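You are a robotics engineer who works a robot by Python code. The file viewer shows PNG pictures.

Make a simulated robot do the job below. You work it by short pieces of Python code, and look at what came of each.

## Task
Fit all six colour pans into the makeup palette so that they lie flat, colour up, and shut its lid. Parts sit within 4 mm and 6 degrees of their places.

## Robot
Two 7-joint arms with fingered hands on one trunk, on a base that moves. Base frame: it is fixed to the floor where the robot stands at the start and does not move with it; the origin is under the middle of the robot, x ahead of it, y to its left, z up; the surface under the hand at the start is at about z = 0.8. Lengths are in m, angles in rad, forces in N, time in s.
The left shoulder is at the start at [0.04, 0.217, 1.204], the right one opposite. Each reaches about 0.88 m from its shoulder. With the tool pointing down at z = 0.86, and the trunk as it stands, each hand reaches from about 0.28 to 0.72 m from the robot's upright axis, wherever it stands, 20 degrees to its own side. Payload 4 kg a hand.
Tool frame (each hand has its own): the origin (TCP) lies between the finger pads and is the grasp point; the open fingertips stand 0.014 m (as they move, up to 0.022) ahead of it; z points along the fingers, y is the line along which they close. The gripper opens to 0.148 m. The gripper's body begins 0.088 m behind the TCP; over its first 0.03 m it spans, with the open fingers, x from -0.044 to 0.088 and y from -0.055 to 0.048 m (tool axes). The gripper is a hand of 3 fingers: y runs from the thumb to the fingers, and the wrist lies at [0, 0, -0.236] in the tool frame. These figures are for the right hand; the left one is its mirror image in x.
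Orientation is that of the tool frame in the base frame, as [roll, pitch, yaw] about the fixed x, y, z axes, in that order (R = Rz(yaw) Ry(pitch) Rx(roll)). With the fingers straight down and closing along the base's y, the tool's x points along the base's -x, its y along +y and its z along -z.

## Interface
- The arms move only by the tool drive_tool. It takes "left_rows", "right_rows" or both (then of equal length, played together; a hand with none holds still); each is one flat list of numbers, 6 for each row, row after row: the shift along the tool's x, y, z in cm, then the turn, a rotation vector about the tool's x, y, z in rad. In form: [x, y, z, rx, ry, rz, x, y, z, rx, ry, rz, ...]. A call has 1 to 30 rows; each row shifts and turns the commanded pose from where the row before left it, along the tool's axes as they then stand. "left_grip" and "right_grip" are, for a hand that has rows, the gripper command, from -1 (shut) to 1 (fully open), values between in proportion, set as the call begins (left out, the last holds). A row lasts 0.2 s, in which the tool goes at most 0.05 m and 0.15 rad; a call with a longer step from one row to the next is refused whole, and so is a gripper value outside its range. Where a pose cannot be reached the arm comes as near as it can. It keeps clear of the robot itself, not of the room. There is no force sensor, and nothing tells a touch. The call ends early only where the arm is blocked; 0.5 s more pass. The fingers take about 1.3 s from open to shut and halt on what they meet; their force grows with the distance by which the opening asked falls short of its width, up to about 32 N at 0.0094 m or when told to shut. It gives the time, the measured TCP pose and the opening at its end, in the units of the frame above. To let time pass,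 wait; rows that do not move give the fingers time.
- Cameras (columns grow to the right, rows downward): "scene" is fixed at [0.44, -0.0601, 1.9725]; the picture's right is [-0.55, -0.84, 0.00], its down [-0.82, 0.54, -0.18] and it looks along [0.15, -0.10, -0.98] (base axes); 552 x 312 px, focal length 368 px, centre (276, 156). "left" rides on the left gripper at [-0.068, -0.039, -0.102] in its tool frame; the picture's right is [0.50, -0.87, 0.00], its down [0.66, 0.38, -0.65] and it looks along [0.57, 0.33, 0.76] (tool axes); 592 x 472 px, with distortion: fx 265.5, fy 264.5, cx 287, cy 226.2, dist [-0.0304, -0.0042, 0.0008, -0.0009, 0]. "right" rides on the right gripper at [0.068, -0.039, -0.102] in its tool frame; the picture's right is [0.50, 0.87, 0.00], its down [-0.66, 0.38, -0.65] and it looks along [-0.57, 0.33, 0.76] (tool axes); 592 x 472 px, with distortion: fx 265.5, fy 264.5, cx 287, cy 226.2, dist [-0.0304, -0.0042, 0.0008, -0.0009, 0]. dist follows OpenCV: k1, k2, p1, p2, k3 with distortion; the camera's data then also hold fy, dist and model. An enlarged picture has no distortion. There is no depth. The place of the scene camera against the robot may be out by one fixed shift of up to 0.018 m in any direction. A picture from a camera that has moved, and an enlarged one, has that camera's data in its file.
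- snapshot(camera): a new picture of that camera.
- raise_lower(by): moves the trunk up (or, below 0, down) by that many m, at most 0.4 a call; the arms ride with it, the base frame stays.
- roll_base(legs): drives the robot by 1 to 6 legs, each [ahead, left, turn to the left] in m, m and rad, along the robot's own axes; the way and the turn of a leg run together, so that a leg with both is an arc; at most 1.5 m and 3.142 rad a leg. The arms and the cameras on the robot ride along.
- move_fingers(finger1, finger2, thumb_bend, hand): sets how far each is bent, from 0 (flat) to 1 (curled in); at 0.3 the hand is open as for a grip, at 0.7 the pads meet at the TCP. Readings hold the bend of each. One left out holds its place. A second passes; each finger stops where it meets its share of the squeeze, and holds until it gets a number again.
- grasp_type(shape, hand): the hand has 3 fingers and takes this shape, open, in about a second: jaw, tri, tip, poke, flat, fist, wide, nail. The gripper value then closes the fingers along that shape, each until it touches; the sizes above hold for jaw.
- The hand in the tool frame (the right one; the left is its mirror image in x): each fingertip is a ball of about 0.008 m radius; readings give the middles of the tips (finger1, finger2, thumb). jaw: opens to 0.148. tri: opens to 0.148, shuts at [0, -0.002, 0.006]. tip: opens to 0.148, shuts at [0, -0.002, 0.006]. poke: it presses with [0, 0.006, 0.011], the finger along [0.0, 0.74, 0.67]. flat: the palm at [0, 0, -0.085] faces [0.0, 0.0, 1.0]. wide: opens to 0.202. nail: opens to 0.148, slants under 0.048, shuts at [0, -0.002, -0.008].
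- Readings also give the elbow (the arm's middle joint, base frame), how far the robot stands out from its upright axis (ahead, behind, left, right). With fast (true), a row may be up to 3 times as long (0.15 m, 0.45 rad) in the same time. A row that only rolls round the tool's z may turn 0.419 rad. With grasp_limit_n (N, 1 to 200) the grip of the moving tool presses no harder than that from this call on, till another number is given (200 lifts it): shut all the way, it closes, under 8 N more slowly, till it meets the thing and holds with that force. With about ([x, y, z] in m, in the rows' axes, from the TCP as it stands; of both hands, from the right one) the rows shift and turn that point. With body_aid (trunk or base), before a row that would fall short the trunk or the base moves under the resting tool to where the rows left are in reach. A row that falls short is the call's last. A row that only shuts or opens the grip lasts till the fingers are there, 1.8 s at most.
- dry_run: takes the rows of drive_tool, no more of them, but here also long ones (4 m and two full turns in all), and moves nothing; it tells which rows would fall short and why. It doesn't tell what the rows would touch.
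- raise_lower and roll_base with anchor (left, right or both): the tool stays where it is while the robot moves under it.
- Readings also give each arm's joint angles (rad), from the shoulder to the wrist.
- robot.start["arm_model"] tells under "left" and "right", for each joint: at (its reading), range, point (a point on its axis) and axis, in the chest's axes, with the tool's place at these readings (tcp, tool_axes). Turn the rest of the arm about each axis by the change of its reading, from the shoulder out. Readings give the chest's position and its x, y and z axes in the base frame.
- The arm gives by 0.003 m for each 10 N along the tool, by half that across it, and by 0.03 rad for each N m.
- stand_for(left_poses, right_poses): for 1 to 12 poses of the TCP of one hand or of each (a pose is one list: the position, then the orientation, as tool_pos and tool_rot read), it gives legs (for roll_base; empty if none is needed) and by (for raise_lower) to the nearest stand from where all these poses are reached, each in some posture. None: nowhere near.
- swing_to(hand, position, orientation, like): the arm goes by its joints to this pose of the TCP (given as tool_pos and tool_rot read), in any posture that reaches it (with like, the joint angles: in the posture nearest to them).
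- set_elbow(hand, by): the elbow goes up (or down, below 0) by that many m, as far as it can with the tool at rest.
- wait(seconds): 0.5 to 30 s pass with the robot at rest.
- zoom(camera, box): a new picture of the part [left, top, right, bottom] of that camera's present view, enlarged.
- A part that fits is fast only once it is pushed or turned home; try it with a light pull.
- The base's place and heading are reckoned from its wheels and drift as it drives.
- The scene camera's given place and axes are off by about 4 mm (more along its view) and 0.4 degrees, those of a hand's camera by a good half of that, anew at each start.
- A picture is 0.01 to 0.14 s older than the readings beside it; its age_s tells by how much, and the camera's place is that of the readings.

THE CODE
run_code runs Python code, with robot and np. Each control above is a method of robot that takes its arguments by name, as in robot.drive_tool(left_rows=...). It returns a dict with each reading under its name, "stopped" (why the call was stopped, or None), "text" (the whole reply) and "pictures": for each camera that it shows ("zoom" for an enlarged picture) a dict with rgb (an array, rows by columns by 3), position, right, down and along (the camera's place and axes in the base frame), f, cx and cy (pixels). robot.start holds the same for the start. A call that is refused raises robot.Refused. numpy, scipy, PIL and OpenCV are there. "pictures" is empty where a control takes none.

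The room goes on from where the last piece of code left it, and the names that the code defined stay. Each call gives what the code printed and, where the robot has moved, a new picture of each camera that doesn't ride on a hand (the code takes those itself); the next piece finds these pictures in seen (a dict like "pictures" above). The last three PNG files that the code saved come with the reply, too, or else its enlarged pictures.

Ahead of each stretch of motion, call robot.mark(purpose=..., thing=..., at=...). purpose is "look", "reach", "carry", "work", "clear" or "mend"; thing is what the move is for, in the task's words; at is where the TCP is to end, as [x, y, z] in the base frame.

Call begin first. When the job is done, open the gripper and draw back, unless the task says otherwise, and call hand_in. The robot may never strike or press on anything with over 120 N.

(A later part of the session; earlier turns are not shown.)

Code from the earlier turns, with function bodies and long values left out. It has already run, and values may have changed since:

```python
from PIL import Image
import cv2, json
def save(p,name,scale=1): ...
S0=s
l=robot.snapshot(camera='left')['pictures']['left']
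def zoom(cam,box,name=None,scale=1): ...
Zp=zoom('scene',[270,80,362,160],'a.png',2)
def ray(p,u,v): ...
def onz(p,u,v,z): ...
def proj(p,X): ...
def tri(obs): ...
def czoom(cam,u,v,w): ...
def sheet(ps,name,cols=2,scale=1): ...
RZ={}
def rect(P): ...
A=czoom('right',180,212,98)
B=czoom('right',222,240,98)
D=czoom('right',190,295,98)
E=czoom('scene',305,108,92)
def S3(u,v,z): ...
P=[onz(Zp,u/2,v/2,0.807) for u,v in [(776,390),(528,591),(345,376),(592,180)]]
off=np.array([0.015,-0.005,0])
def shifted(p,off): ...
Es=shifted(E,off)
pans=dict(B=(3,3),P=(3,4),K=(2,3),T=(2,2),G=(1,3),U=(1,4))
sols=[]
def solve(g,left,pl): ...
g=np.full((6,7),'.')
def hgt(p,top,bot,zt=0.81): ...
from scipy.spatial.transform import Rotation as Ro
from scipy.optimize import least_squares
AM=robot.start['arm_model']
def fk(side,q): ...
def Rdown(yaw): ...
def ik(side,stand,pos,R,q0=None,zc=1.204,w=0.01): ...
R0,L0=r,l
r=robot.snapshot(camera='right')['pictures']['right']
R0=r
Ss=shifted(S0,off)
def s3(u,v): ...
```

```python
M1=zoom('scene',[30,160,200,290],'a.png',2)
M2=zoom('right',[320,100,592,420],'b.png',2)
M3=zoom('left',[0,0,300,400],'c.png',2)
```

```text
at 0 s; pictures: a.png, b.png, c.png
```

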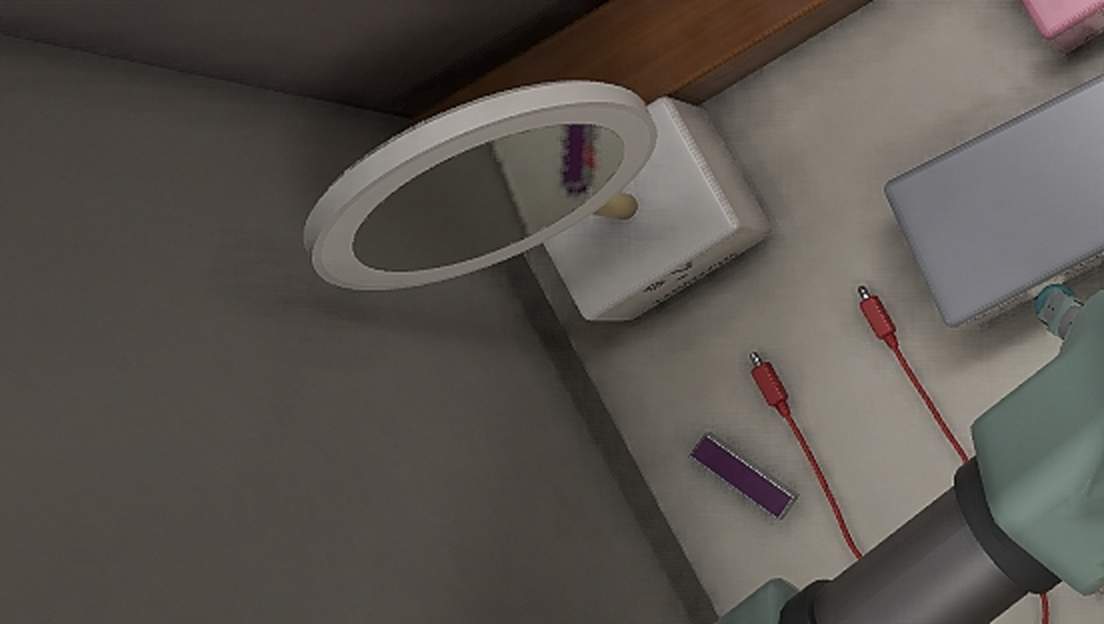

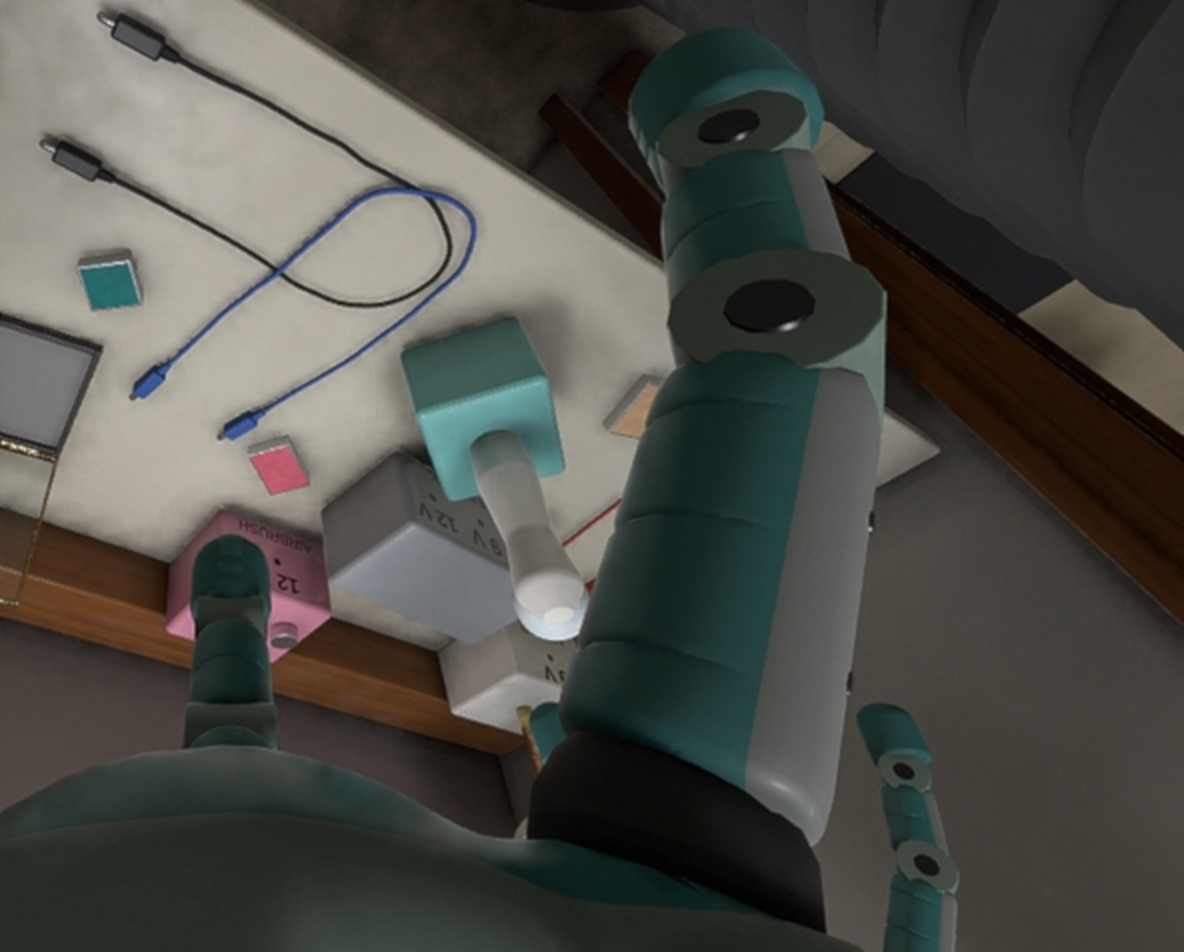

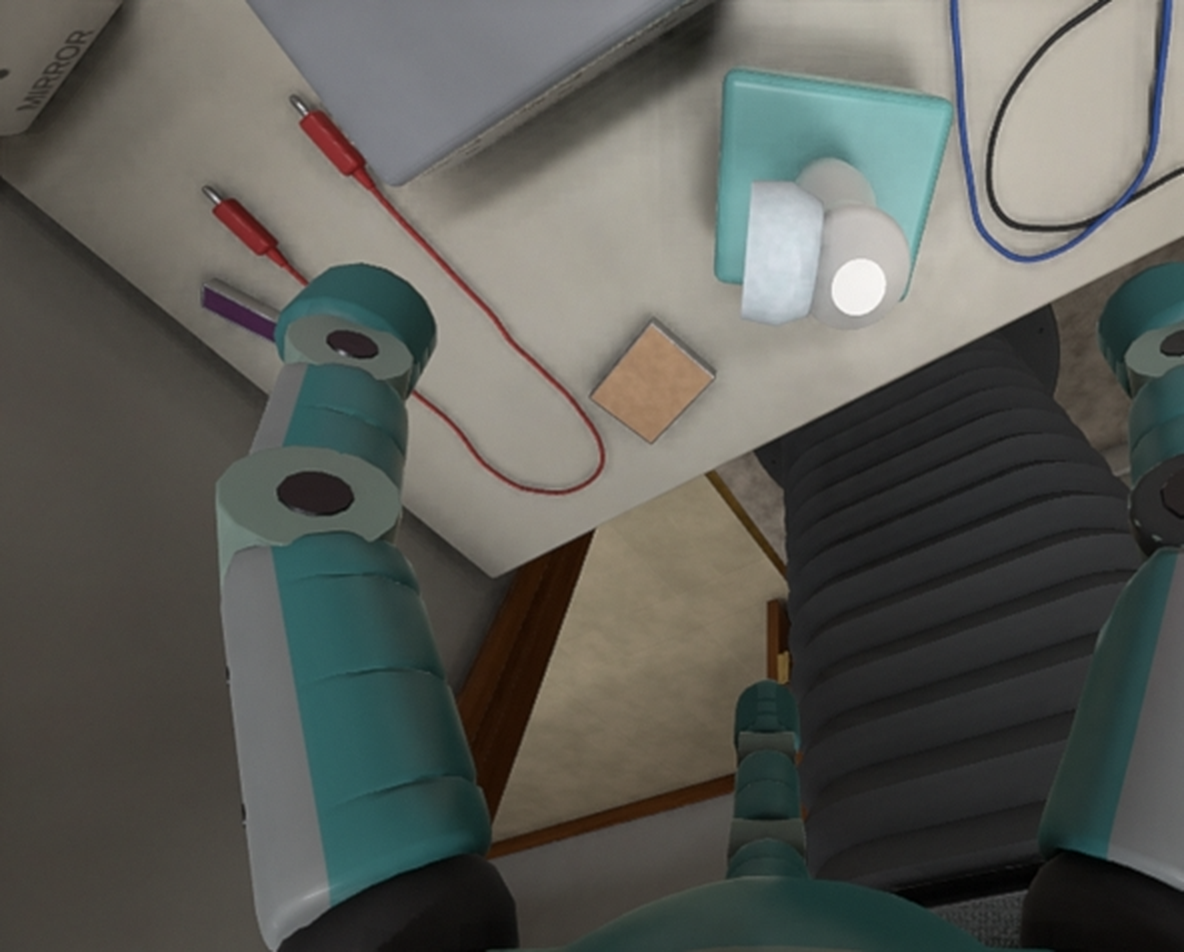

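```python
for u,v in [(745,70),(800,140),(880,200),(1000,270),(1100,350),(1184,425)]:
    o,d=ray(R0,u/2,v/2); t=(-0.05-o[1])/d[1]; print('R silhouette at y=-.05',o+t*d)
for u,v in [(598,400),(602,550),(612,750),(860,370),(1040,640)]:
    o,d=ray(L0,u/2,v/2); t=(0.08-o[0])/d[0]; print('L silhouette at x=.08',o+t*d)
PA=np.radians(6.3);PC=np.array([0.638,-0.343])
def pal(a,b,z=0.0):  # a: toward the back, b: to the left, from the recess centre
    return np.array([PC[0]+a*np.cos(PA)-b*np.sin(PA),PC[1]+a*np.sin(PA)+b*np.cos(PA),z])
cell={n:((r_+h/2-3)*.018,(3.5-c-w/2)*.018) for n,(r_,c,h,w) in sols[0][1].items()}
print({n:pal(*cell[n]) for n in cell})
src=dict(B=(.384,-.454),T=(.515,-.301),K=(.612,-.107),G=(.650,-.627),U=(.570,.303),P=(.409,.118))
def reach(side,st,p,z=0.815):
    Rb=Ro.from_euler('z',st[2]).as_matrix()[:2,:2]
    sh=np.array(st[:2])+Rb@[.04,.217 if side=='left' else -.217]
    return np.hypot(np.linalg.norm(np.array(p[:2])-sh),1.204-z-.236)
for st in [(.08,-.2,-.2),(.1,-.17,-.2),(.1,-.2,-.15),(.1,-.2,-.25),(.1,-.22,-.2),(.08,-.25,-.2)]:
    print(st,{n:(round(reach('left' if n in 'UP' else 'right',st,src[n]),3),round(reach('left' if n in 'UP' else 'right',st,pal(*cell[n])),3)) for n in src})
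```

```text
R silhouette at y=-.05 [ 0.1664 -0.05    0.0347]
R silhouette at y=-.05 [ 0.215  -0.05    0.4412]
R silhouette at y=-.05 [ 0.2222 -0.05    0.6833]
R silhouette at y=-.05 [ 0.2172 -0.05    0.8594]
R silhouette at y=-.05 [ 0.2221 -0.05    0.9581]
R silhouette at y=-.05 [ 0.2265 -0.05    1.0193]
L silhouette at x=.08 [0.08   0.176  0.4806]
L silhouette at x=.08 [0.08   0.1819 0.7799]
L silhouette at x=.08 [0.08   0.1814 0.999 ]
L silhouette at x=.08 [ 0.08   -0.1583  0.6569]
L silhouette at x=.08 [ 0.08   -0.1483  0.9923]
{'P': array([ 0.6082, -0.3191,  0.    ]), 'G': array([ 0.5972, -0.3837,  0.    ]), 'T': array([ 0.6231, -0.3718,  0.    ]), 'U': array([ 0.6439, -0.3967,  0.    ]), 'B': array([ 0.6609, -0.3043,  0.    ]), 'K': array([ 0.6579, -0.3589,  0.    ])}
(0.08, -0.2, -0.2) {'B': (np.float64(0.345), np.float64(0.616)), 'T': (np.float64(0.48), np.float64(0.57)), 'K': (np.float64(0.64), np.float64(0.605)), 'G': (np.float64(0.629), np.float64(0.544)), 'U': (np.float64(0.528), np.float64(0.645)), 'P': (np.float64(0.312), np.float64(0.572))}
(0.1, -0.17, -0.2) {'B': (np.float64(0.332), np.float64(0.591)), 'T': (np.float64(0.455), np.float64(0.549)), 'K': (np.float64(0.608), np.float64(0.583)), 'G': (np.float64(0.621), np.float64(0.524)), 'U': (np.float64(0.496), np.float64(0.65)), 'P': (np.float64(0.286), np.float64(0.574))}
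(0.1, -0.2, -0.15) {'B': (np.float64(0.318), np.float64(0.586)), 'T': (np.float64(0.452), np.float64(0.54)), 'K': (np.float64(0.614), np.float64(0.575)), 'G': (np.float64(0.601), np.float64(0.515)), 'U': (np.float64(0.518), np.float64(0.641)), 'P': (np.float64(0.303), np.float64(0.567))}
(0.1, -0.2, -0.25) {'B': (np.float64(0.338), np.float64(0.607)), 'T': (np.float64(0.472), np.float64(0.561)), 'K': (np.float64(0.632), np.float64(0.596)), 'G': (np.float64(0.621), np.float64(0.536)), 'U': (np.float64(0.507), np.float64(0.62)), 'P': (np.float64(0.29), np.float64(0.546))}
(0.1, -0.22, -0.2) {'B': (np.float64(0.326), np.float64(0.601)), 'T': (np.float64(0.467), np.float64(0.553)), 'K': (np.float64(0.633), np.float64(0.588)), 'G': (np.float64(0.604), np.float64(0.527)), 'U': (np.float64(0.524), np.float64(0.618)), 'P': (np.float64(0.304), np.float64(0.545))}
(0.08, -0.25, -0.2) {'B': (np.float64(0.344), np.float64(0.627)), 'T': (np.float64(0.495), np.float64(0.577)), 'K': (np.float64(0.665), np.float64(0.612)), 'G': (np.float64(0.614), np.float64(0.55)), 'U': (np.float64(0.558), np.float64(0.616)), 'P': (np.float64(0.333), np.float64(0.545))}
at 0 s; pictures: none, as the robot has not moved
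```

```python
def rpy(R): return Ro.from_matrix(R).as_euler('xyz').tolist()
def pose(p,yaw): return [float(x) for x in p]+rpy(Rdown(yaw))
ST=dict(robot.start)
def cur(side,st=None):
    st=st or ST
    return np.array(st[side+'_tool_pos']),Ro.from_euler('xyz',st[side+'_tool_rot']).as_matrix()
def rows_between(p0,R0_,pts):
    out=[]
    for p,R in pts:
        d=R0_.T@(np.array(p)-p0)*100; rv=Ro.from_matrix(R0_.T@R).as_rotvec()
        out+=list(d)+list(rv);p0=np.array(p);R0_=R
    return [float(x) for x in out]
p,R=cur('left')
d=robot.dry_run(left_rows=rows_between(p,R,[([.57,.3,1.05],Rdown(.41)),([.57,.3,.82],Rdown(.41))]))
print(d)
Z=0.82
L=[pose([*src['U'],Z],.41),pose(pal(*cell['U'],Z),PA),pose(pal(*cell['P'],Z),PA),pose([*src['P'],Z],.28)]
Rr=[pose([*src['G'],Z],1.57),pose(pal(*cell['G'],Z),PA+1.57),pose(pal(*cell['B'],Z),PA),pose(pal(*cell['T'],Z),PA),pose([*src['T'],Z],0)]
print(robot.stand_for(left_poses=L,right_poses=Rr))
print(robot.stand_for(left_poses=L))
print(robot.stand_for(right_poses=Rr))
```

```text
{'stopped': None, 'text': 'every row is in reach\nleft fingertips at the last pose, as now bent (base frame): [[0.617, 0.366, 0.816], [0.486, 0.309, 0.816], [0.601, 0.225, 0.816]]', 'every row is in reach': '', 'left fingertips at the last pose, as now bent (base frame)': [[0.617, 0.366, 0.816], [0.486, 0.309, 0.816], [0.601, 0.225, 0.816]], 'pictures': {}}
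{'stopped': None, 'text': 'legs: None\nby: None', 'legs': None, 'by': None, 'pictures': {}}
{'stopped': None, 'text': 'legs: [[0.15, -0.3, 0.0], [0.0, 0.0, -0.262]]\nby: -0.3', 'legs': [[0.15, -0.3, 0.0], [0.0, 0.0, -0.262]], 'by': -0.3, 'pictures': {}}
{'stopped': None, 'text': 'legs: [[0.075, -0.225, 0.0], [0.0, 0.0, 0.262]]\nby: -0.1', 'legs': [[0.075, -0.225, 0.0], [0.0, 0.0, 0.262]], 'by': -0.1, 'pictures': {}}
at 0 s; pictures: scene
```

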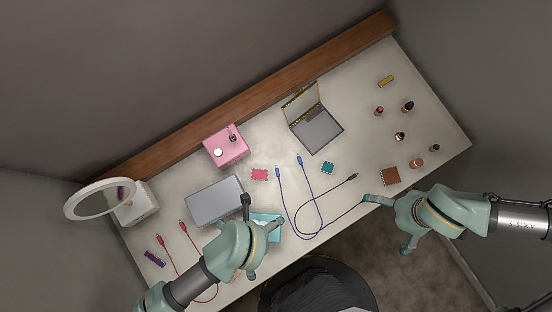

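```python
p,R=cur('left')
for x in (0.62,0.64,0.655,0.665,0.675):
    d=robot.dry_run(left_rows=rows_between(p,R,[([.55,.217,1.05],Rdown(0)),([.55,.217,.82],Rdown(0)),([x,.217,.82],Rdown(0))]))
    q,ep,er,pts=ik('left',(0,0,0),[x,.217,.82],Rdown(0))
    print(x,d['text'].split('\n')[0],'|',q,round(ep,4),round(er,3),pts[3])
p,R=cur('right')
for x in (0.64,0.655,0.665,0.675):
    d=robot.dry_run(right_rows=rows_between(p,R,[([.55,-.217,1.05],Rdown(0)),([.55,-.217,.82],Rdown(0)),([x,-.217,.82],Rdown(0))]))
    print(x,d['text'])
```

```text
0.62 every row is in reach | [ 1.332   0.4178 -1.6117  0.9693 -2.1492  1.5971 -1.4768] 0.0 0.0 [0.3767 0.3369 1.1227]
0.64 every row is in reach | [ 1.333   0.3412 -1.5996  0.7883 -2.1306  1.5997 -1.5858] 0.0 0.0 [0.3849 0.3101 1.1216]
0.655 every row is in reach | [ 1.3328  0.2632 -1.5849  0.6058 -2.1176  1.6025 -1.6947] 0.0 0.001 [0.391  0.2822 1.1205]
0.665 every row is in reach | [ 1.3319  0.1822 -1.5657  0.4179 -2.1103  1.6039 -1.8053] 0.0001 0.001 [0.3951 0.2528 1.1198]
0.675 left hand would fall short: row 3 (row 3: the arm is stretched; short by 0.003 m and 0.0 rad; the last pose is in reach with the trunk moved by -0.05 m; with body_aid the robot looks for a place from which the rows are in reach) | [ 1.3309  0.0898 -1.5299  0.2044 -2.109   1.5774 -1.9186] 0.001 0.022 [0.3971 0.219  1.1201]
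0.64 right hand would fall short: row 2, 3 (row 2: joint 1, 2 at its end (1 is at the shoulder); short by 0.207 m and 0.0 rad; another posture of the arm reaches the last pose; with body_aid the robot looks for a place from which the rows are in reach)
right fingertips at the last pose, as now bent (base frame): [[0.568, -0.174, 0.816], [0.71, -0.173, 0.817], [0.639, -0.297, 0.816]]
0.655 right hand would fall short: row 2, 3 (row 2: joint 1, 2 at its end (1 is at the shoulder); short by 0.207 m and 0.0 rad; another posture of the arm reaches the last pose; with body_aid the robot looks for a place from which the rows are in reach)
right fingertips at the last pose, as now bent (base frame): [[0.583, -0.174, 0.816], [0.725, -0.173, 0.817], [0.654, -0.297, 0.816]]
0.665 right hand would fall short: row 2, 3 (row 2: joint 1, 2 at its end (1 is at the shoulder); short by 0.207 m and 0.0 rad; another posture of the arm reaches the last pose; with body_aid the robot looks for a place from which the rows are in reach)
right fingertips at the last pose, as now bent (base frame): [[0.593, -0.174, 0.816], [0.735, -0.173, 0.817], [0.664, -0.297, 0.816]]
0.675 right hand would fall short: row 2, 3 (row 2: joint 1, 2 at its end (1 is at the shoulder); short by 0.207 m and 0.0 rad; the last pose is in reach with the trunk moved by -0.05 m; with body_aid the robot looks for a place from which the rows are in reach)
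right fingertips at the last pose, as now bent (base frame): [[0.603, -0.174, 0.816], [0.745, -0.173, 0.817], [0.674, -0.297, 0.816]]
at 0 s; pictures: scene
```

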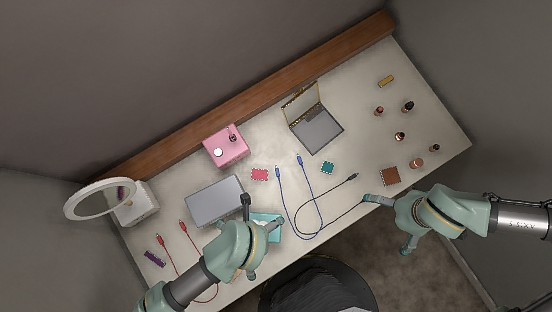

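```python
print('plug',onz(R0,241,97,.805),onz(R0,220,144,.805))
rng=np.random.default_rng(0)
def family(side,st,pos,R,zc=1.204,n=60):
    lo,hi=np.array(AM[side]['range']).T;out=[]
    for k in range(n):
        q,ep,er,pts=ik(side,st,pos,R,rng.uniform(lo,hi),zc,w=0.002)
        if ep<1e-3 and er<.01: out.append((q,pts[3]))
    return out
F=family('right',(0,0,0),[.384,-.454,.92],Rdown(np.radians(-17)))
for q,e in sorted(F,key=lambda a:a[1][2]): print(np.round(q,2),np.round(e,3))
```

```text
plug [ 0.3668 -0.3706  0.805 ] [ 0.4472 -0.3711  0.805 ]
[ 1.06 -0.12  1.15  1.94  0.72  2.81 -0.99] [ 0.366 -0.201  1.038]
[ 1.06 -0.12  1.15  1.94  0.72  2.81 -0.99] [ 0.366 -0.201  1.038]
[ 1.06 -0.12  1.15  1.94  0.07 -2.81 -1.63] [ 0.366 -0.201  1.038]
[ 1.06 -0.12  1.15  1.94  0.07 -2.81 -1.63] [ 0.366 -0.201  1.038]
[ 0.38  1.02 -0.09  1.94  2.43 -2.81  0.38] [ 0.141 -0.527  1.038]
[ 0.39  1.05 -0.12  1.94  2.36 -2.72  0.3 ] [ 0.139 -0.531  1.046]
[ 0.4   1.07 -0.15  1.94  2.31 -2.63  0.24] [ 0.137 -0.536  1.053]
[ 1.14 -0.15  1.25  1.94  0.89  2.53 -0.79] [ 0.377 -0.19   1.064]
[ 0.42  1.12 -0.22  1.94  2.23 -2.49  0.15] [ 0.134 -0.543  1.068]
[ 0.43  1.14 -0.25  1.94 -2.81  2.44  1.39] [ 0.133 -0.546  1.074]
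[ 0.48  1.2  -0.35  1.94 -2.67  2.3   1.51] [ 0.131 -0.554  1.094]
[ 0.54  1.25 -0.47  1.94 -2.56  2.19  1.6 ] [ 0.129 -0.56   1.111]
[ 0.65  1.31 -0.64  1.94  2.09 -2.07 -0.06] [ 0.129 -0.565  1.131]
[ 1.54 -0.19  1.7   1.94 -0.96 -1.75 -2.49] [ 0.404 -0.177  1.191]
[ 1.48  1.39 -1.64  1.94  2.03 -1.72 -0.2 ] [ 0.134 -0.571  1.196]
[ 1.6   1.39 -1.77  1.94 -2.14  1.69  1.9 ] [ 0.135 -0.571  1.203]
[ 1.76  1.38 -1.96  1.94 -2.1   1.64  1.93] [ 0.136 -0.57   1.213]
[ 1.66 -0.16  1.84  1.94  1.12  1.55 -0.35] [ 0.405 -0.185  1.23 ]
[-1.1   1.8   0.84  1.94 -2.01  1.52  1.97] [ 0.141 -0.568  1.235]
[ 1.72 -0.14  1.92  1.93  1.13  1.44 -0.3 ] [ 0.403 -0.192  1.251]
[ 2.2   1.3  -2.52  1.94 -1.94  1.43  2.01] [ 0.147 -0.564  1.254]
[ 2.2   1.3  -2.52  1.93  2.02 -1.43 -0.32] [ 0.147 -0.564  1.254]
[ 1.79 -0.12  1.99  1.93  1.12  1.33 -0.26] [ 0.4   -0.201  1.273]
[-0.81  1.9   0.43  1.94 -1.85  1.31  2.04] [ 0.154 -0.558  1.277]
[ 1.81 -0.11  2.02  1.94 -1.3  -1.3  -2.66] [ 0.399 -0.204  1.28 ]
[-0.75  1.96  0.31  1.94  2.03 -1.21 -0.41] [ 0.162 -0.551  1.295]
[-0.73  1.99  0.27  1.94 -1.75  1.18  2.07] [ 0.165 -0.548  1.302]
[ 1.93 -0.04  2.17  1.93  1.09  1.08 -0.14] [ 0.389 -0.227  1.319]
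[ 1.97 -0.01  2.21  1.94 -1.53 -1.01 -2.71] [ 0.384 -0.237  1.331]
[2.1  0.11 2.39 1.93 0.97 0.74 0.08] [ 0.361 -0.277  1.371]
[-0.68  2.31 -0.1   1.94 -1.29  0.7   2.05] [ 0.217 -0.488  1.377]
[2.13 0.14 2.43 1.93 0.92 0.69 0.13] [ 0.355 -0.288  1.379]
[-0.7   2.4  -0.18  1.94 -1.12  0.58  1.97] [ 0.234 -0.467  1.391]
[ 2.2   0.23  2.52  1.94 -2.08 -0.55 -2.55] [ 0.339 -0.315  1.394]
[-0.73  2.52 -0.27  1.94 -0.8   0.45  1.77] [ 0.256 -0.437  1.404]
[-0.73  2.52 -0.27  1.94 -0.8   0.45  1.77] [ 0.256 -0.437  1.404]
at 0 s; pictures: none, as the robot has not moved
```

```python
from scipy.spatial.transform import Slerp
def upd(d,show=('left','right')):
    for k,v in d.items():
        if k not in('pictures',): ST[k]=v
    if d.get('stopped'): print('STOPPED',d['stopped'],d['text'][:600])
    for s in show:
        p,R=cur(s)
        yaw=np.degrees(np.arctan2(-R[0,1],R[1,1]))
        print(s,'t',ST['clock'],'p',p,'yaw %.1f'%yaw,'z-axis',R[:,2],'gap',ST[s+'_finger_gap'],'bend',ST[s+'_bend'],'\n   tips',ST[s+'_fingertips'],'q',ST[s+'_joint angles'],'elbow',ST[s+'_elbow'])
    return d
TIPS=[]
def logtips(s):
    for b,t in zip(ST[s+'_bend'],ST[s+'_fingertips']): TIPS.append((b,float(np.hypot(t[0],t[1])),t[2]))
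logtips('right')
qs=np.array(ST['right_joint angles'])
qt,ep,er,pts=ik('right',(0,0,0),[.384,-.44,.95],Rdown(np.radians(-17)),np.array([1.7,1.38,-1.9,1.94,-2.1,1.65,1.92]))
print(qt,ep,er)
for t in np.linspace(0,1,8):
    p,R,pts=fk('right',qs+(qt-qs)*t);print(np.round(p+[.005,0,1.204],3),np.round(R[:,2],2),np.round(pts[3]+[.005,0,1.204],3))
```

```text
[ 1.7704  1.3775 -1.8751  1.9777 -2.1176  1.756   1.9196] 6.158079327347387e-07 1.2358808120302266e-05
[ 0.31  -0.323  1.106] [ 0.01  0.   -1.  ] [ 0.111 -0.505  1.417]
[ 0.308 -0.385  1.101] [ 0.07  0.03 -1.  ] [ 0.055 -0.534  1.385]
[ 0.302 -0.427  1.078] [ 0.11  0.08 -0.99] [ 0.02  -0.556  1.338]
[ 0.302 -0.446  1.041] [ 0.12  0.14 -0.98] [ 0.011 -0.571  1.286]
[ 0.313 -0.446  1.003] [ 0.1   0.19 -0.98] [ 0.025 -0.579  1.24 ]
[ 0.333 -0.437  0.971] [ 0.06  0.19 -0.98] [ 0.057 -0.581  1.21 ]
[ 0.358 -0.43   0.952] [ 0.02  0.13 -0.99] [ 0.098 -0.577  1.202]
[ 0.384 -0.438  0.95 ] [ 0.  0. -1.] [ 0.138 -0.568  1.217]
at 0 s; pictures: none, as the robot has not moved
```

```python
robot.mark(purpose='reach',thing='brown colour pan',at=[.384,-.444,.93])
d=upd(robot.swing_to(hand='right',position=[.384,-.444,.93],orientation=rpy(Rdown(np.radians(-17))),like=[float(x) for x in qt]))
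print(d['text'])
R1=robot.snapshot(camera='right')['pictures']['right'];save(R1,'r.png',2)
```

```text
left t 5.4 p [0.4536 0.0032 1.0725] yaw 0.0 z-axis [-0.002   0.0016 -1.    ] gap 0.1479 bend [0.3, 0.3, 0.3] 
   tips [[-0.0705, 0.0406, 0.0057], [0.0716, 0.0412, 0.0058], [0.0003, -0.0821, 0.0059]] q [1.716, 0.246, -1.47, 1.726, -2.115, 2.075, -0.777] elbow [0.3979, 0.2785, 1.2753]
right t 5.4 p [ 0.3856 -0.4447  0.9305] yaw -16.9 z-axis [-0.0002 -0.0006 -1.    ] gap 0.148 bend [0.3, 0.3, 0.3] 
   tips [[0.0703, 0.0408, 0.0057], [-0.0722, 0.0412, 0.0061], [0.0, -0.0819, 0.0064]] q [1.429, 1.389, -1.581, 1.976, -2.19, 1.733, 1.927] elbow [0.1343, -0.57, 1.2034]
clock: 5.4
left_tool_pos: [0.4536, 0.0032, 1.0725]
left_tool_rot: [3.14, -0.002, -3.141]
left_finger_gap: 0.1479
left_shape: jaw
left_bend: [0.3, 0.3, 0.3]
left_fingertips: [[-0.0705, 0.0406, 0.0057], [0.0716, 0.0412, 0.0058], [0.0003, -0.0821, 0.0059]]
left_joint angles: [1.716, 0.246, -1.47, 1.726, -2.115, 2.075, -0.777]
left_elbow: [0.3979, 0.2785, 1.2753]
right_tool_pos: [0.3856, -0.4447, 0.9305]
right_tool_rot: [-3.141, 0.0, 2.847]
right_finger_gap: 0.148
right_shape: jaw
right_bend: [0.3, 0.3, 0.3]
right_fingertips: [[0.0703, 0.0408, 0.0057], [-0.0722, 0.0412, 0.0061], [0.0, -0.0819, 0.0064]]
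right_joint angles: [1.429, 1.389, -1.581, 1.976, -2.19, 1.733, 1.927]
right_elbow: [0.1343, -0.57, 1.2034]
trunk travel left (down, up): [-0.375, 0.131]
robot x, y, heading: [-0.0008, 0.0013, -0.002]
stands out: [0.547, 0.276, 0.331, 0.639]
chest position: [0.0053, -0.0022, 1.2203]
chest axes: [[1.0, 0.0, -0.004], [0.0, 1.0, 0.0019], [0.004, -0.0019, 1.0]]
at 5 s; pictures: scene, r.png
```

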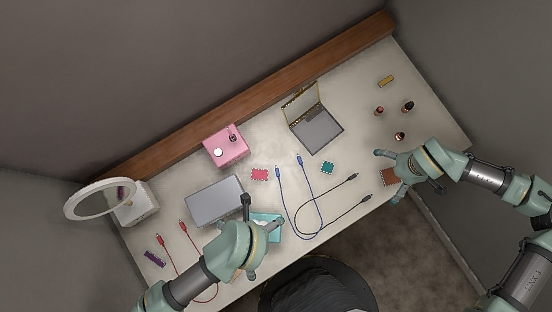

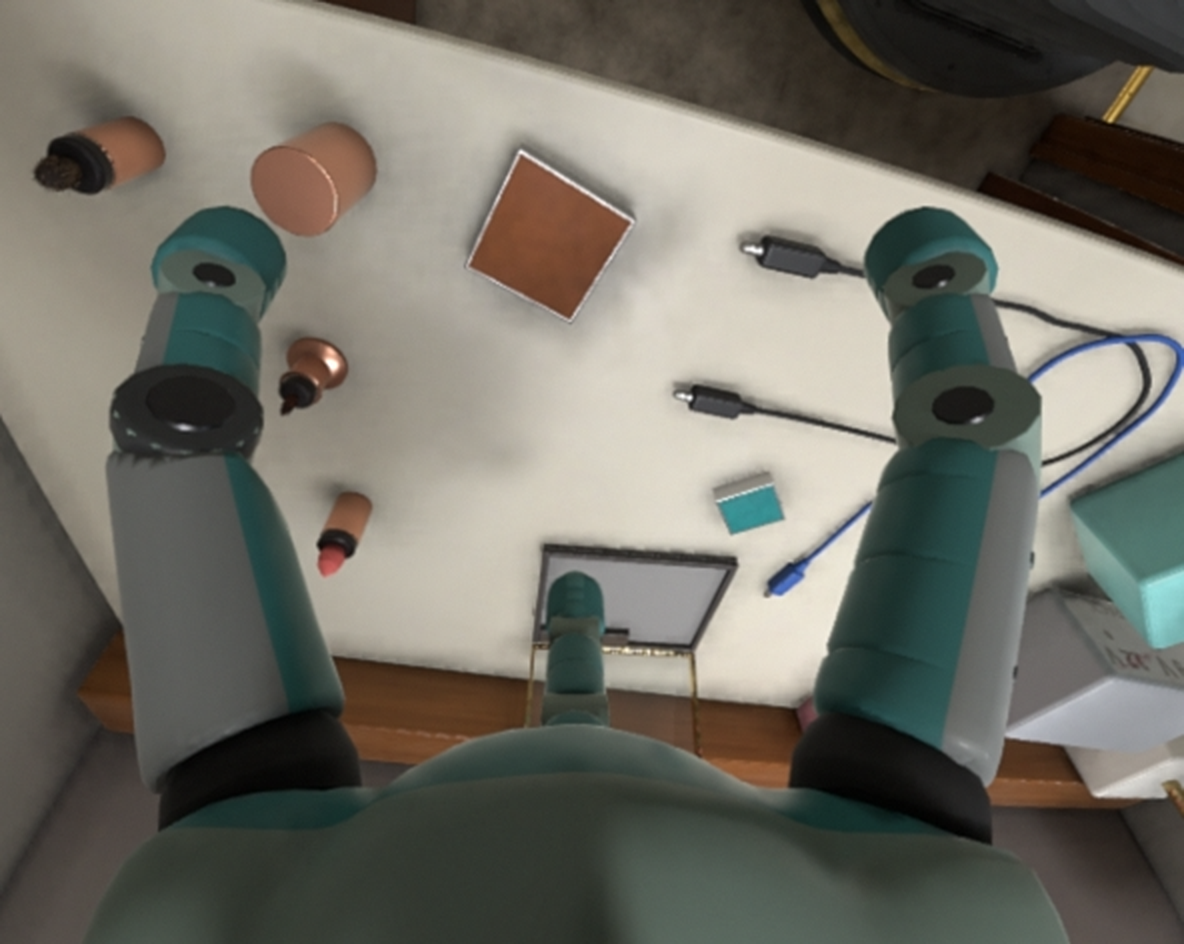

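```python
from scipy.ndimage import map_coordinates,gaussian_filter,label,binary_fill_holes
def chroma(p):
    a=np.asarray(p['rgb']).astype(float)+1
    return a/a.sum(2,keepdims=True)
def colour_quad(p,seed,thr=None):
    a=gaussian_filter(np.asarray(p['rgb']).astype(float),(1,1,0))+2
    c=a/a.sum(2,keepdims=True)
    u,v=int(seed[0]),int(seed[1]);c0=np.median(c[v-5:v+6,u-5:u+6].reshape(-1,3),0)
    g=np.array([.345,.335,.32]);dv=c0-g
    s=((c-g)@dv)/(dv@dv)
    m=(s>(thr or .5));lab,n=label(m);m=binary_fill_holes(lab==lab[v,u])
    cnt=max(cv2.findContours(m.astype('uint8'),cv2.RETR_EXTERNAL,cv2.CHAIN_APPROX_NONE)[0],key=len)[:,0,:].astype(float)
    return cnt,m
def fit_rect(p,cnt,z,mask=None):
    P=np.array([onz(p,u,v,z)[:2] for u,v in cnt])
    (cx,cy),(w,h),a=cv2.minAreaRect((P*1000).astype('float32'))
    def f(x):
        c,s=np.cos(x[4]),np.sin(x[4]);d=P*1000-x[:2]
        a_=np.abs(d@[c,s])-x[2]/2;b_=np.abs(d@[-s,c])-x[3]/2
        return np.maximum(a_,b_)
    s=least_squares(f,[cx,cy,w,h,np.radians(a)],loss='cauchy',f_scale=.15)
    x=s.x;return x[:2]/1000,x[2:4],np.degrees(x[4]),np.median(np.abs(s.fun))
def look(cam,X,w=98,base=None):
    base=base or robot.snapshot(camera=cam)['pictures'][cam]
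    u,v=proj(base,np.array(X,float))[0]
    W,H=(552,312) if cam=='scene' else (592,472)
    h=w*H/W
    u=np.clip(u,w/2,W-w/2);v=np.clip(v,h/2,H-h/2)
    return czoom(cam,float(u),float(v),w)
def overlay(p,polys,name=None,scale=2,col=(0,255,0)):
    im=cv2.resize(np.asarray(p['rgb']).astype('uint8'),None,fx=scale,fy=scale,interpolation=cv2.INTER_CUBIC)
    for P in polys:
        uv=(proj(p,np.array(P))+.5)*scale-.5
        cv2.polylines(im,[np.round(uv*16).astype(np.int32)],True,col,1,cv2.LINE_AA,4)
    if name: Image.fromarray(im).save(name)
    return im
def rectP(c,w,h,a,z):
    a=np.radians(a);e1=np.array([np.cos(a),np.sin(a)]);e2=np.array([-e1[1],e1[0]])
    return [np.r_[np.array(c[:2])+s*e1*w/2000+t*e2*h/2000,z] for s,t in((1,1),(-1,1),(-1,-1),(1,-1))]
Zb=look('right',[.384,-.454,.811],120)
cnt,m=colour_quad(Zb,proj(Zb,[.384,-.454,.811])[0])
cnt0,m0=colour_quad(RZ['brown'],(300,240))
for z in (.808,.81,.812,.814):
    print(z,fit_rect(Zb,cnt,z),'|',fit_rect(RZ['brown'],cnt0,z))
c,wh,a,_=fit_rect(Zb,cnt,.811)
overlay(Zb,[rectP(c,52.5,52.5,a,.811)],'a.png')
```

```text
0.808 (array([ 0.3861, -0.4555]), array([50.0811, 50.062 ]), np.float64(72.86853405025812), np.float64(0.03584137058648196)) | (array([ 0.3848, -0.4543]), array([50.0316, 49.8421]), np.float64(72.8338586458011), np.float64(0.041829893956936814))
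0.81 (array([ 0.3854, -0.4556]), array([49.6325, 49.6136]), np.float64(72.8685482181983), np.float64(0.03552174801940566)) | (array([ 0.384 , -0.4539]), array([49.7782, 49.5896]), np.float64(72.83389839754561), np.float64(0.041632234370890586))
0.812 (array([ 0.3847, -0.4556]), array([49.184 , 49.1652]), np.float64(72.86856236171177), np.float64(0.03520210318733419)) | (array([ 0.3833, -0.4535]), array([49.5248, 49.3372]), np.float64(72.83393811879955), np.float64(0.04142216042629698))
0.814 (array([ 0.384 , -0.4557]), array([48.7354, 48.7168]), np.float64(72.86857647857542), np.float64(0.03488243586338058)) | (array([ 0.3826, -0.453 ]), array([49.2714, 49.0848]), np.float64(72.83397780855086), np.float64(0.04121206910123831))
at 5 s; pictures: a.png
```

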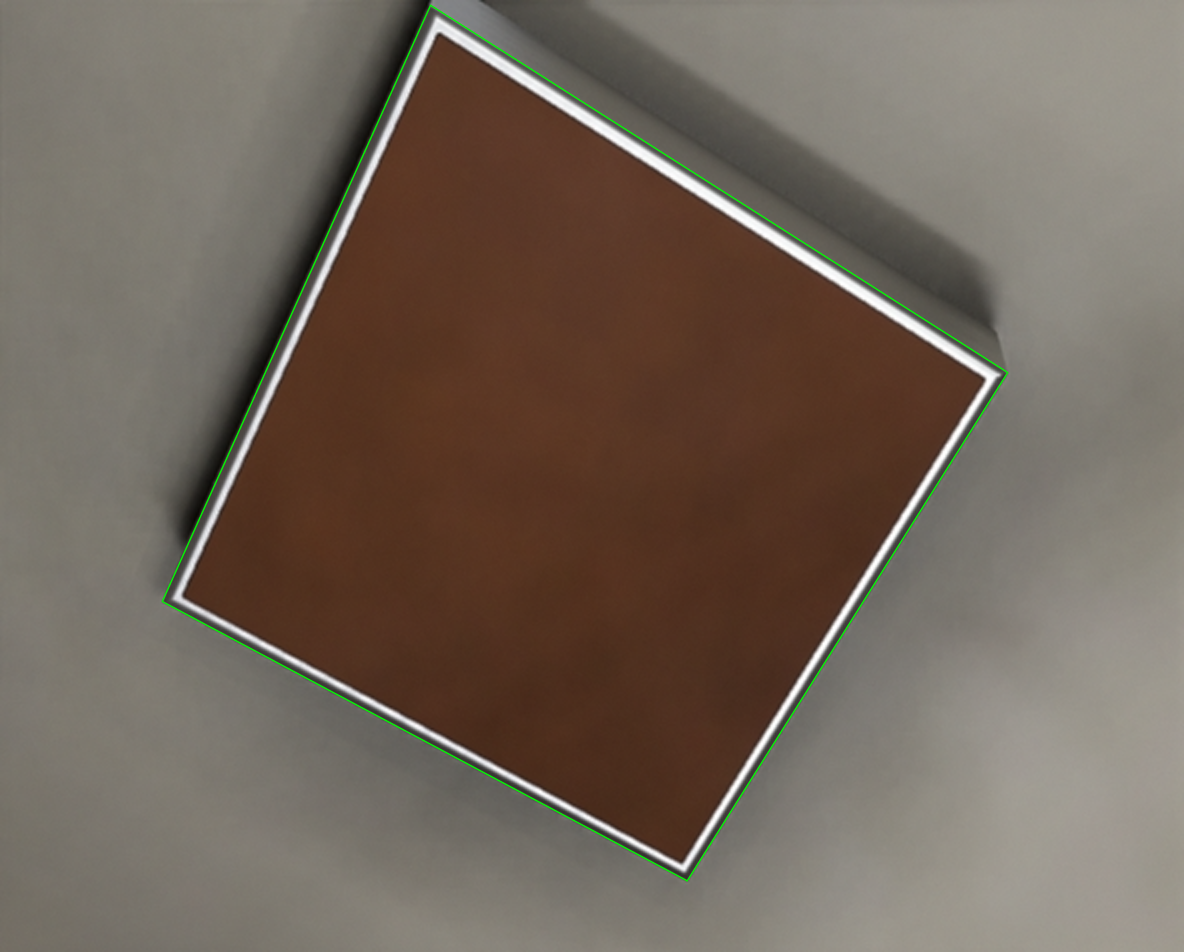

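```python
def path(side,wps,vmax=0.04,wmax=0.12,rnd=0.03,n=None,start=None):
    p0,R0_=start or cur(side)
    P=[p0]+[np.array(w[0],float) for w in wps];Rs=[R0_]+[w[1] for w in wps]
    L=[max(np.linalg.norm(P[i+1]-P[i])/vmax,np.linalg.norm(Ro.from_matrix(Rs[i].T@Rs[i+1]).as_rotvec())/wmax,1e-3) for i in range(len(wps))]
    T=np.r_[0,np.cumsum(L)];sl=Slerp(T,Ro.from_matrix(Rs));P=np.array(P)
    def at(t):
        p=np.array([np.interp(t,T,P[:,k]) for k in range(3)])
        for i in range(1,len(wps)):
            h=min(rnd/vmax,L[i-1]/2,L[i]/2)
            if abs(t-T[i])<h:
                a=np.array([np.interp(T[i]-h,T,P[:,k]) for k in range(3)]);b=np.array([np.interp(T[i]+h,T,P[:,k]) for k in range(3)])
                s=(t-T[i]+h)/(2*h);p=(1-s)**2*a+2*s*(1-s)*P[i]+s*s*b
        return p,sl(np.clip(t,0,T[-1])).as_matrix()
    N=n or int(np.ceil(T[-1]+1.0))
    w=np.ones(N)
    if N>=3: w[0]=w[-1]=.5
    ts=np.cumsum(w)/w.sum()*T[-1]
    pts=[at(t) for t in ts]
    return rows_between(p0,R0_,pts),pts
def go(side,wps,grip=None,dry=True,lim=None,**kw):
    rows,pts=path(side,wps,**kw)
    if dry:
        t=robot.dry_run(**{side+'_rows':rows})['text']
        if 'every row is in reach' not in t: print('DRY:',t);return None
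    a={side+'_rows':rows}
    if grip is not None: a[side+'_grip']=grip
    if lim is not None: a['grasp_limit_n']=lim
    d=upd(robot.drive_tool(**a),(side,));logtips(side);return d
def snap(cam,name=None,scale=2):
    p=robot.snapshot(camera=cam)['pictures'][cam]
    if name: save(p,name,scale)
    return p
Bc=np.array([.385,-.4555]);yB=np.radians(72.87-90)
def yax(yaw): return np.array([-np.sin(yaw),np.cos(yaw)])
tB=Bc+yax(yB)*0.0228
robot.mark(purpose='reach',thing='brown colour pan',at=[*tB,.86])
go('right',[([*tB,.86],Rdown(yB))],grip=0.46,vmax=.03)
R2=snap('right','r.png')
print(TIPS)
```

```text
right t 6.8 p [ 0.3897 -0.4324  0.8601] yaw -16.9 z-axis [-0.0005 -0.0015 -1.    ] gap 0.1042 bend [0.41, 0.41, 0.42] 
   tips [[0.0531, 0.0296, 0.0057], [-0.0541, 0.0308, 0.0055], [-0.0009, -0.0612, 0.0058]] q [1.29, 1.326, -1.613, 1.932, -2.21, 1.548, 2.046] elbow [0.1488, -0.5648, 1.1783]
[(0.3, 0.08128179377941902, 0.0057), (0.3, 0.08312809392738414, 0.0061), (0.3, 0.0819, 0.0064), (0.41, 0.060792844973730255, 0.0057), (0.41, 0.0622531123719931, 0.0055), (0.42, 0.06120661728930949, 0.0058)]
at 7 s; pictures: scene, r.png
```

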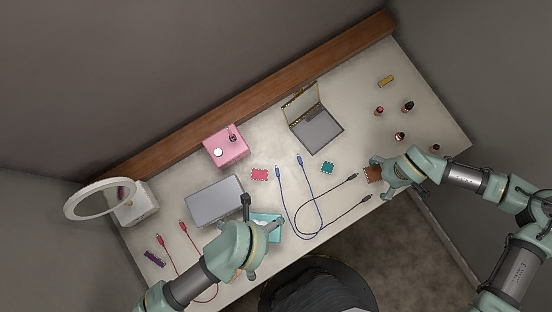

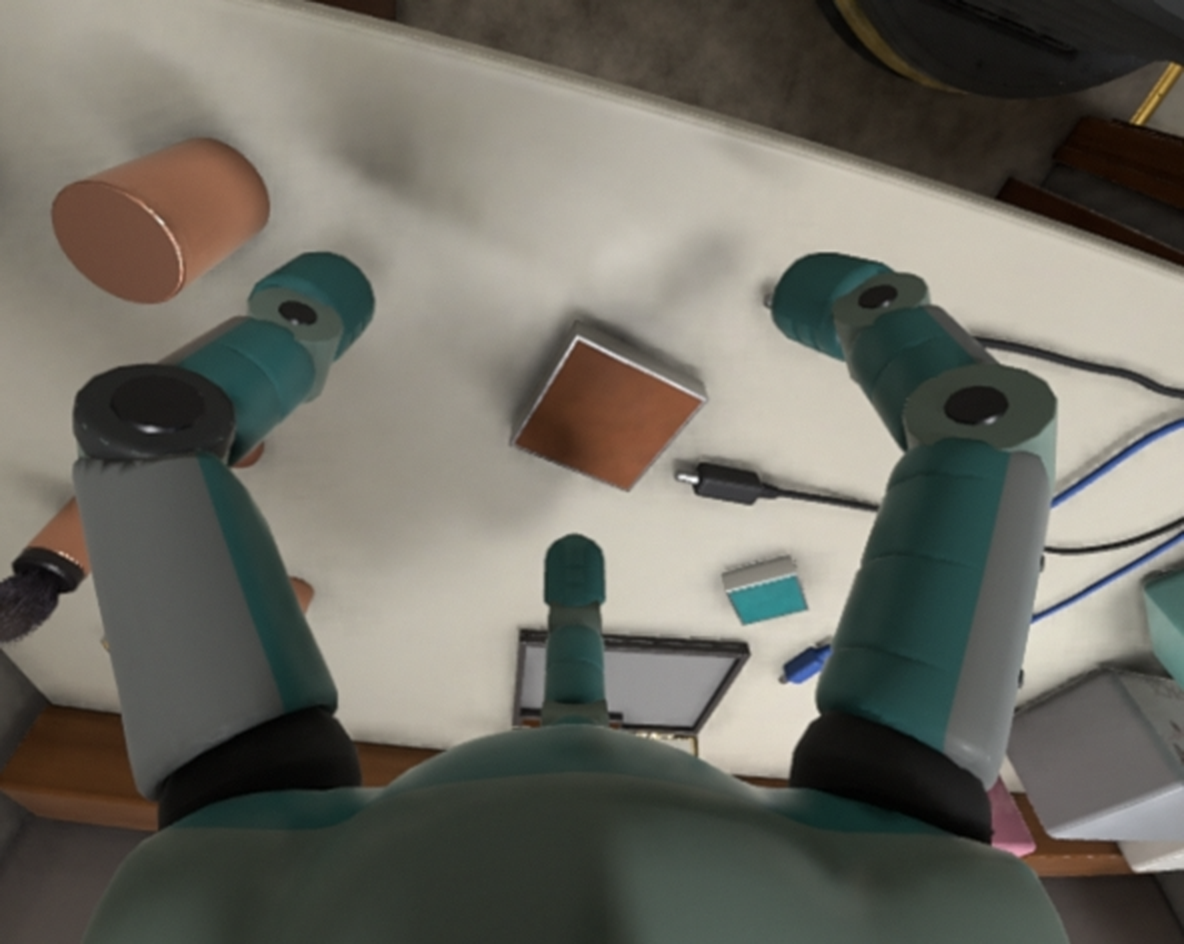

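```python
print({k:v for k,v in R2.items() if k!='rgb'})
print(onz(R2,305,206,.811), onz(R2,765/2,600/2,.811), onz(R2,680/2,475/2,.805), onz(R1,680/2,396/2,.805))
Zb=czoom('right',305,206,130)
cnt,m=colour_quad(Zb,(296,238))
print(fit_rect(Zb,cnt,.811))
save(Zb,'a.png',2)
save(zoom('scene',[300,100,460,220]),'b.png',2)
```

```text
{'position': array([ 0.3121, -0.4508,  0.962 ]), 'right': array([-0.2254,  0.9743, -0.0009]), 'down': array([0.7367, 0.1711, 0.6542]), 'along': array([ 0.6376,  0.1469, -0.7562]), 'f': 265.5, 'cx': 287.0, 'cy': 226.2, 'fy': 264.5, 'dist': array([-0.0304, -0.0042,  0.0008, -0.0009,  0.    ]), 'model': 'radial', 'age_s': 0.033}
[ 0.4181 -0.4134  0.811 ] [ 0.5132 -0.3064  0.811 ] [ 0.4466 -0.3756  0.805 ] [ 0.4481 -0.3737  0.805 ]
(array([ 0.4232, -0.4137]), array([49.4916, 49.3628]), np.float64(74.57880791790795), np.float64(0.037754051324910165))
at 7 s; pictures: a.png, b.png
```

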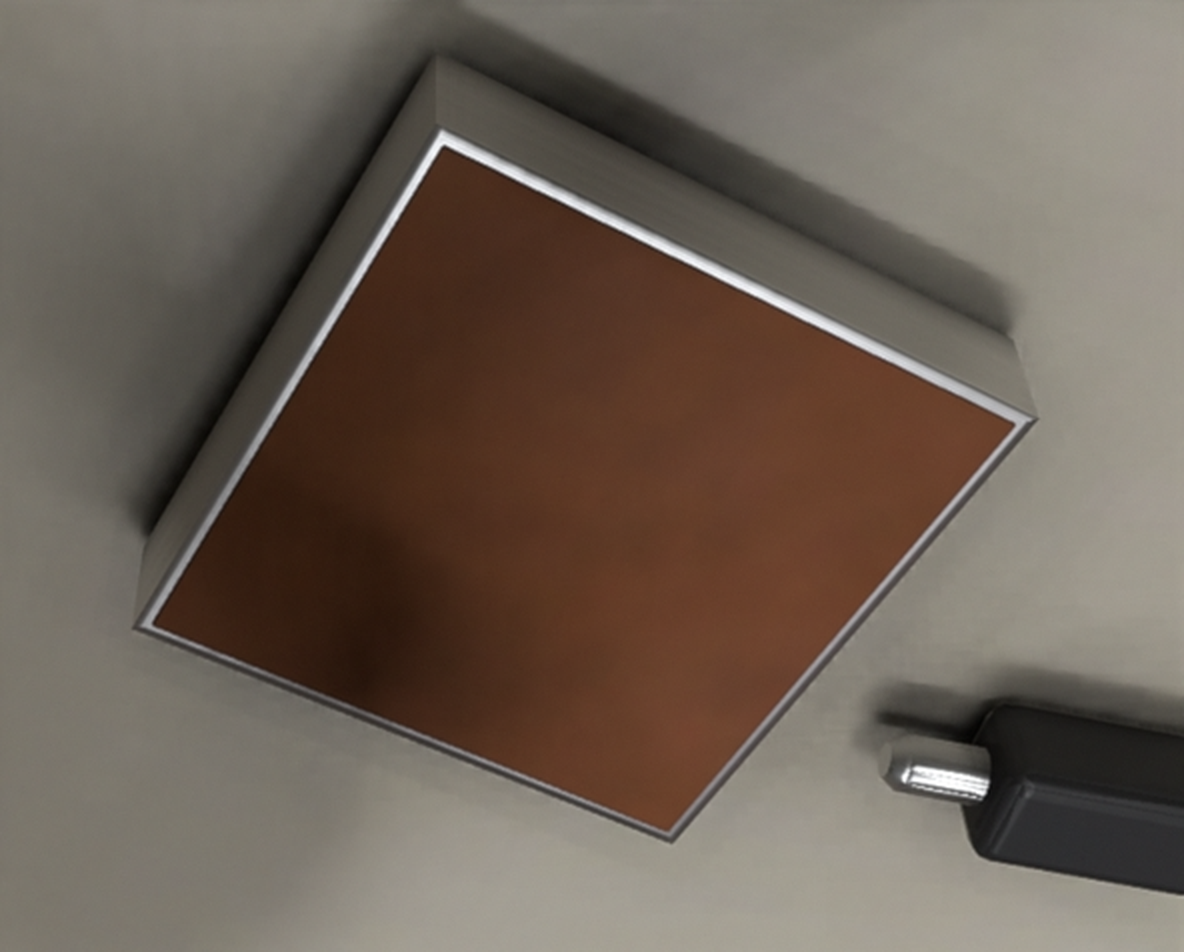

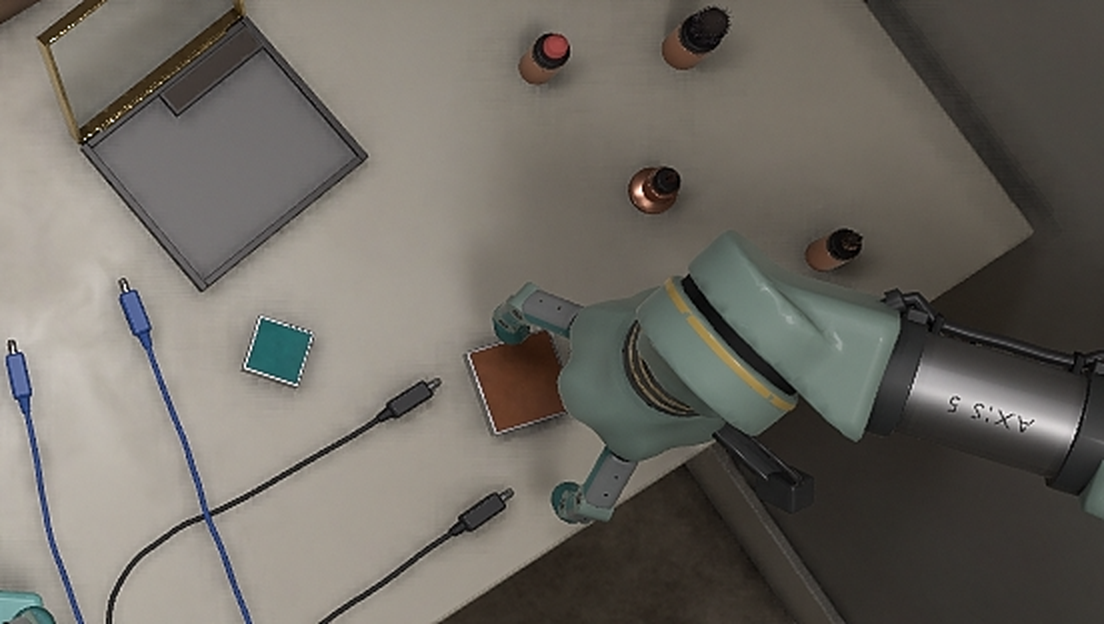

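```python
def toolcam(p,side,st=None):
    t,R=cur(side,st);q=dict(p)
    q['position']=R.T@(np.asarray(p['position'])-t)
    for k in('right','down','along'): q[k]=R.T@np.asarray(p[k])
    return q
C2=toolcam(R2,'right');print(C2['position'],C2['right'],C2['down'],C2['along'])
def onplane(p,u,v,n,c):
    o,d=ray(p,u,v);n=np.array(n);return o+d*(c-o@n)/(d@n)
e1=np.array([.866,.5,0]);n1=np.array([.5,-.866,0])
for nm,(u,v),w in [('knuckle',(975,405),.011),('dip',(877,297),.009),('base',(900,760),.011),('open knuckle',(962,404),.011),('open dip',(933,276),.009),('kn edge',(1055,410),.011)]:
    X=onplane(C2,u/2,v/2,n1,w);print(nm,'r',X@e1,'z',X[2])
print(proj(C2,np.array(ST['right_fingertips']))*2)
ims=[czoom('right',425,160,130),czoom('right',140,165,130),czoom('right',287,300,130)]
sheet(ims,'a.png')
```

```text
[ 0.0689 -0.0404 -0.1018] [ 0.4994  0.8664 -0.0005] [-0.6549  0.3772 -0.6548] [-0.5672  0.3275  0.7557]
knuckle r 0.06403524495816507 z -0.04853228066905101
dip r 0.06569629355662376 z -0.01508234503478377
base r 0.03913630226466447 z -0.08508474813278397
open knuckle r 0.06297410895764927 z -0.04759143982935496
open dip r 0.07449513948604428 z -0.01616595389695237
kn edge r 0.07010733039439702 z -0.05363947008553408
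[[818.4652 296.7232]
 [574.5565 564.9919]
 [329.6545 302.5388]]
at 7 s; pictures: a.png
```

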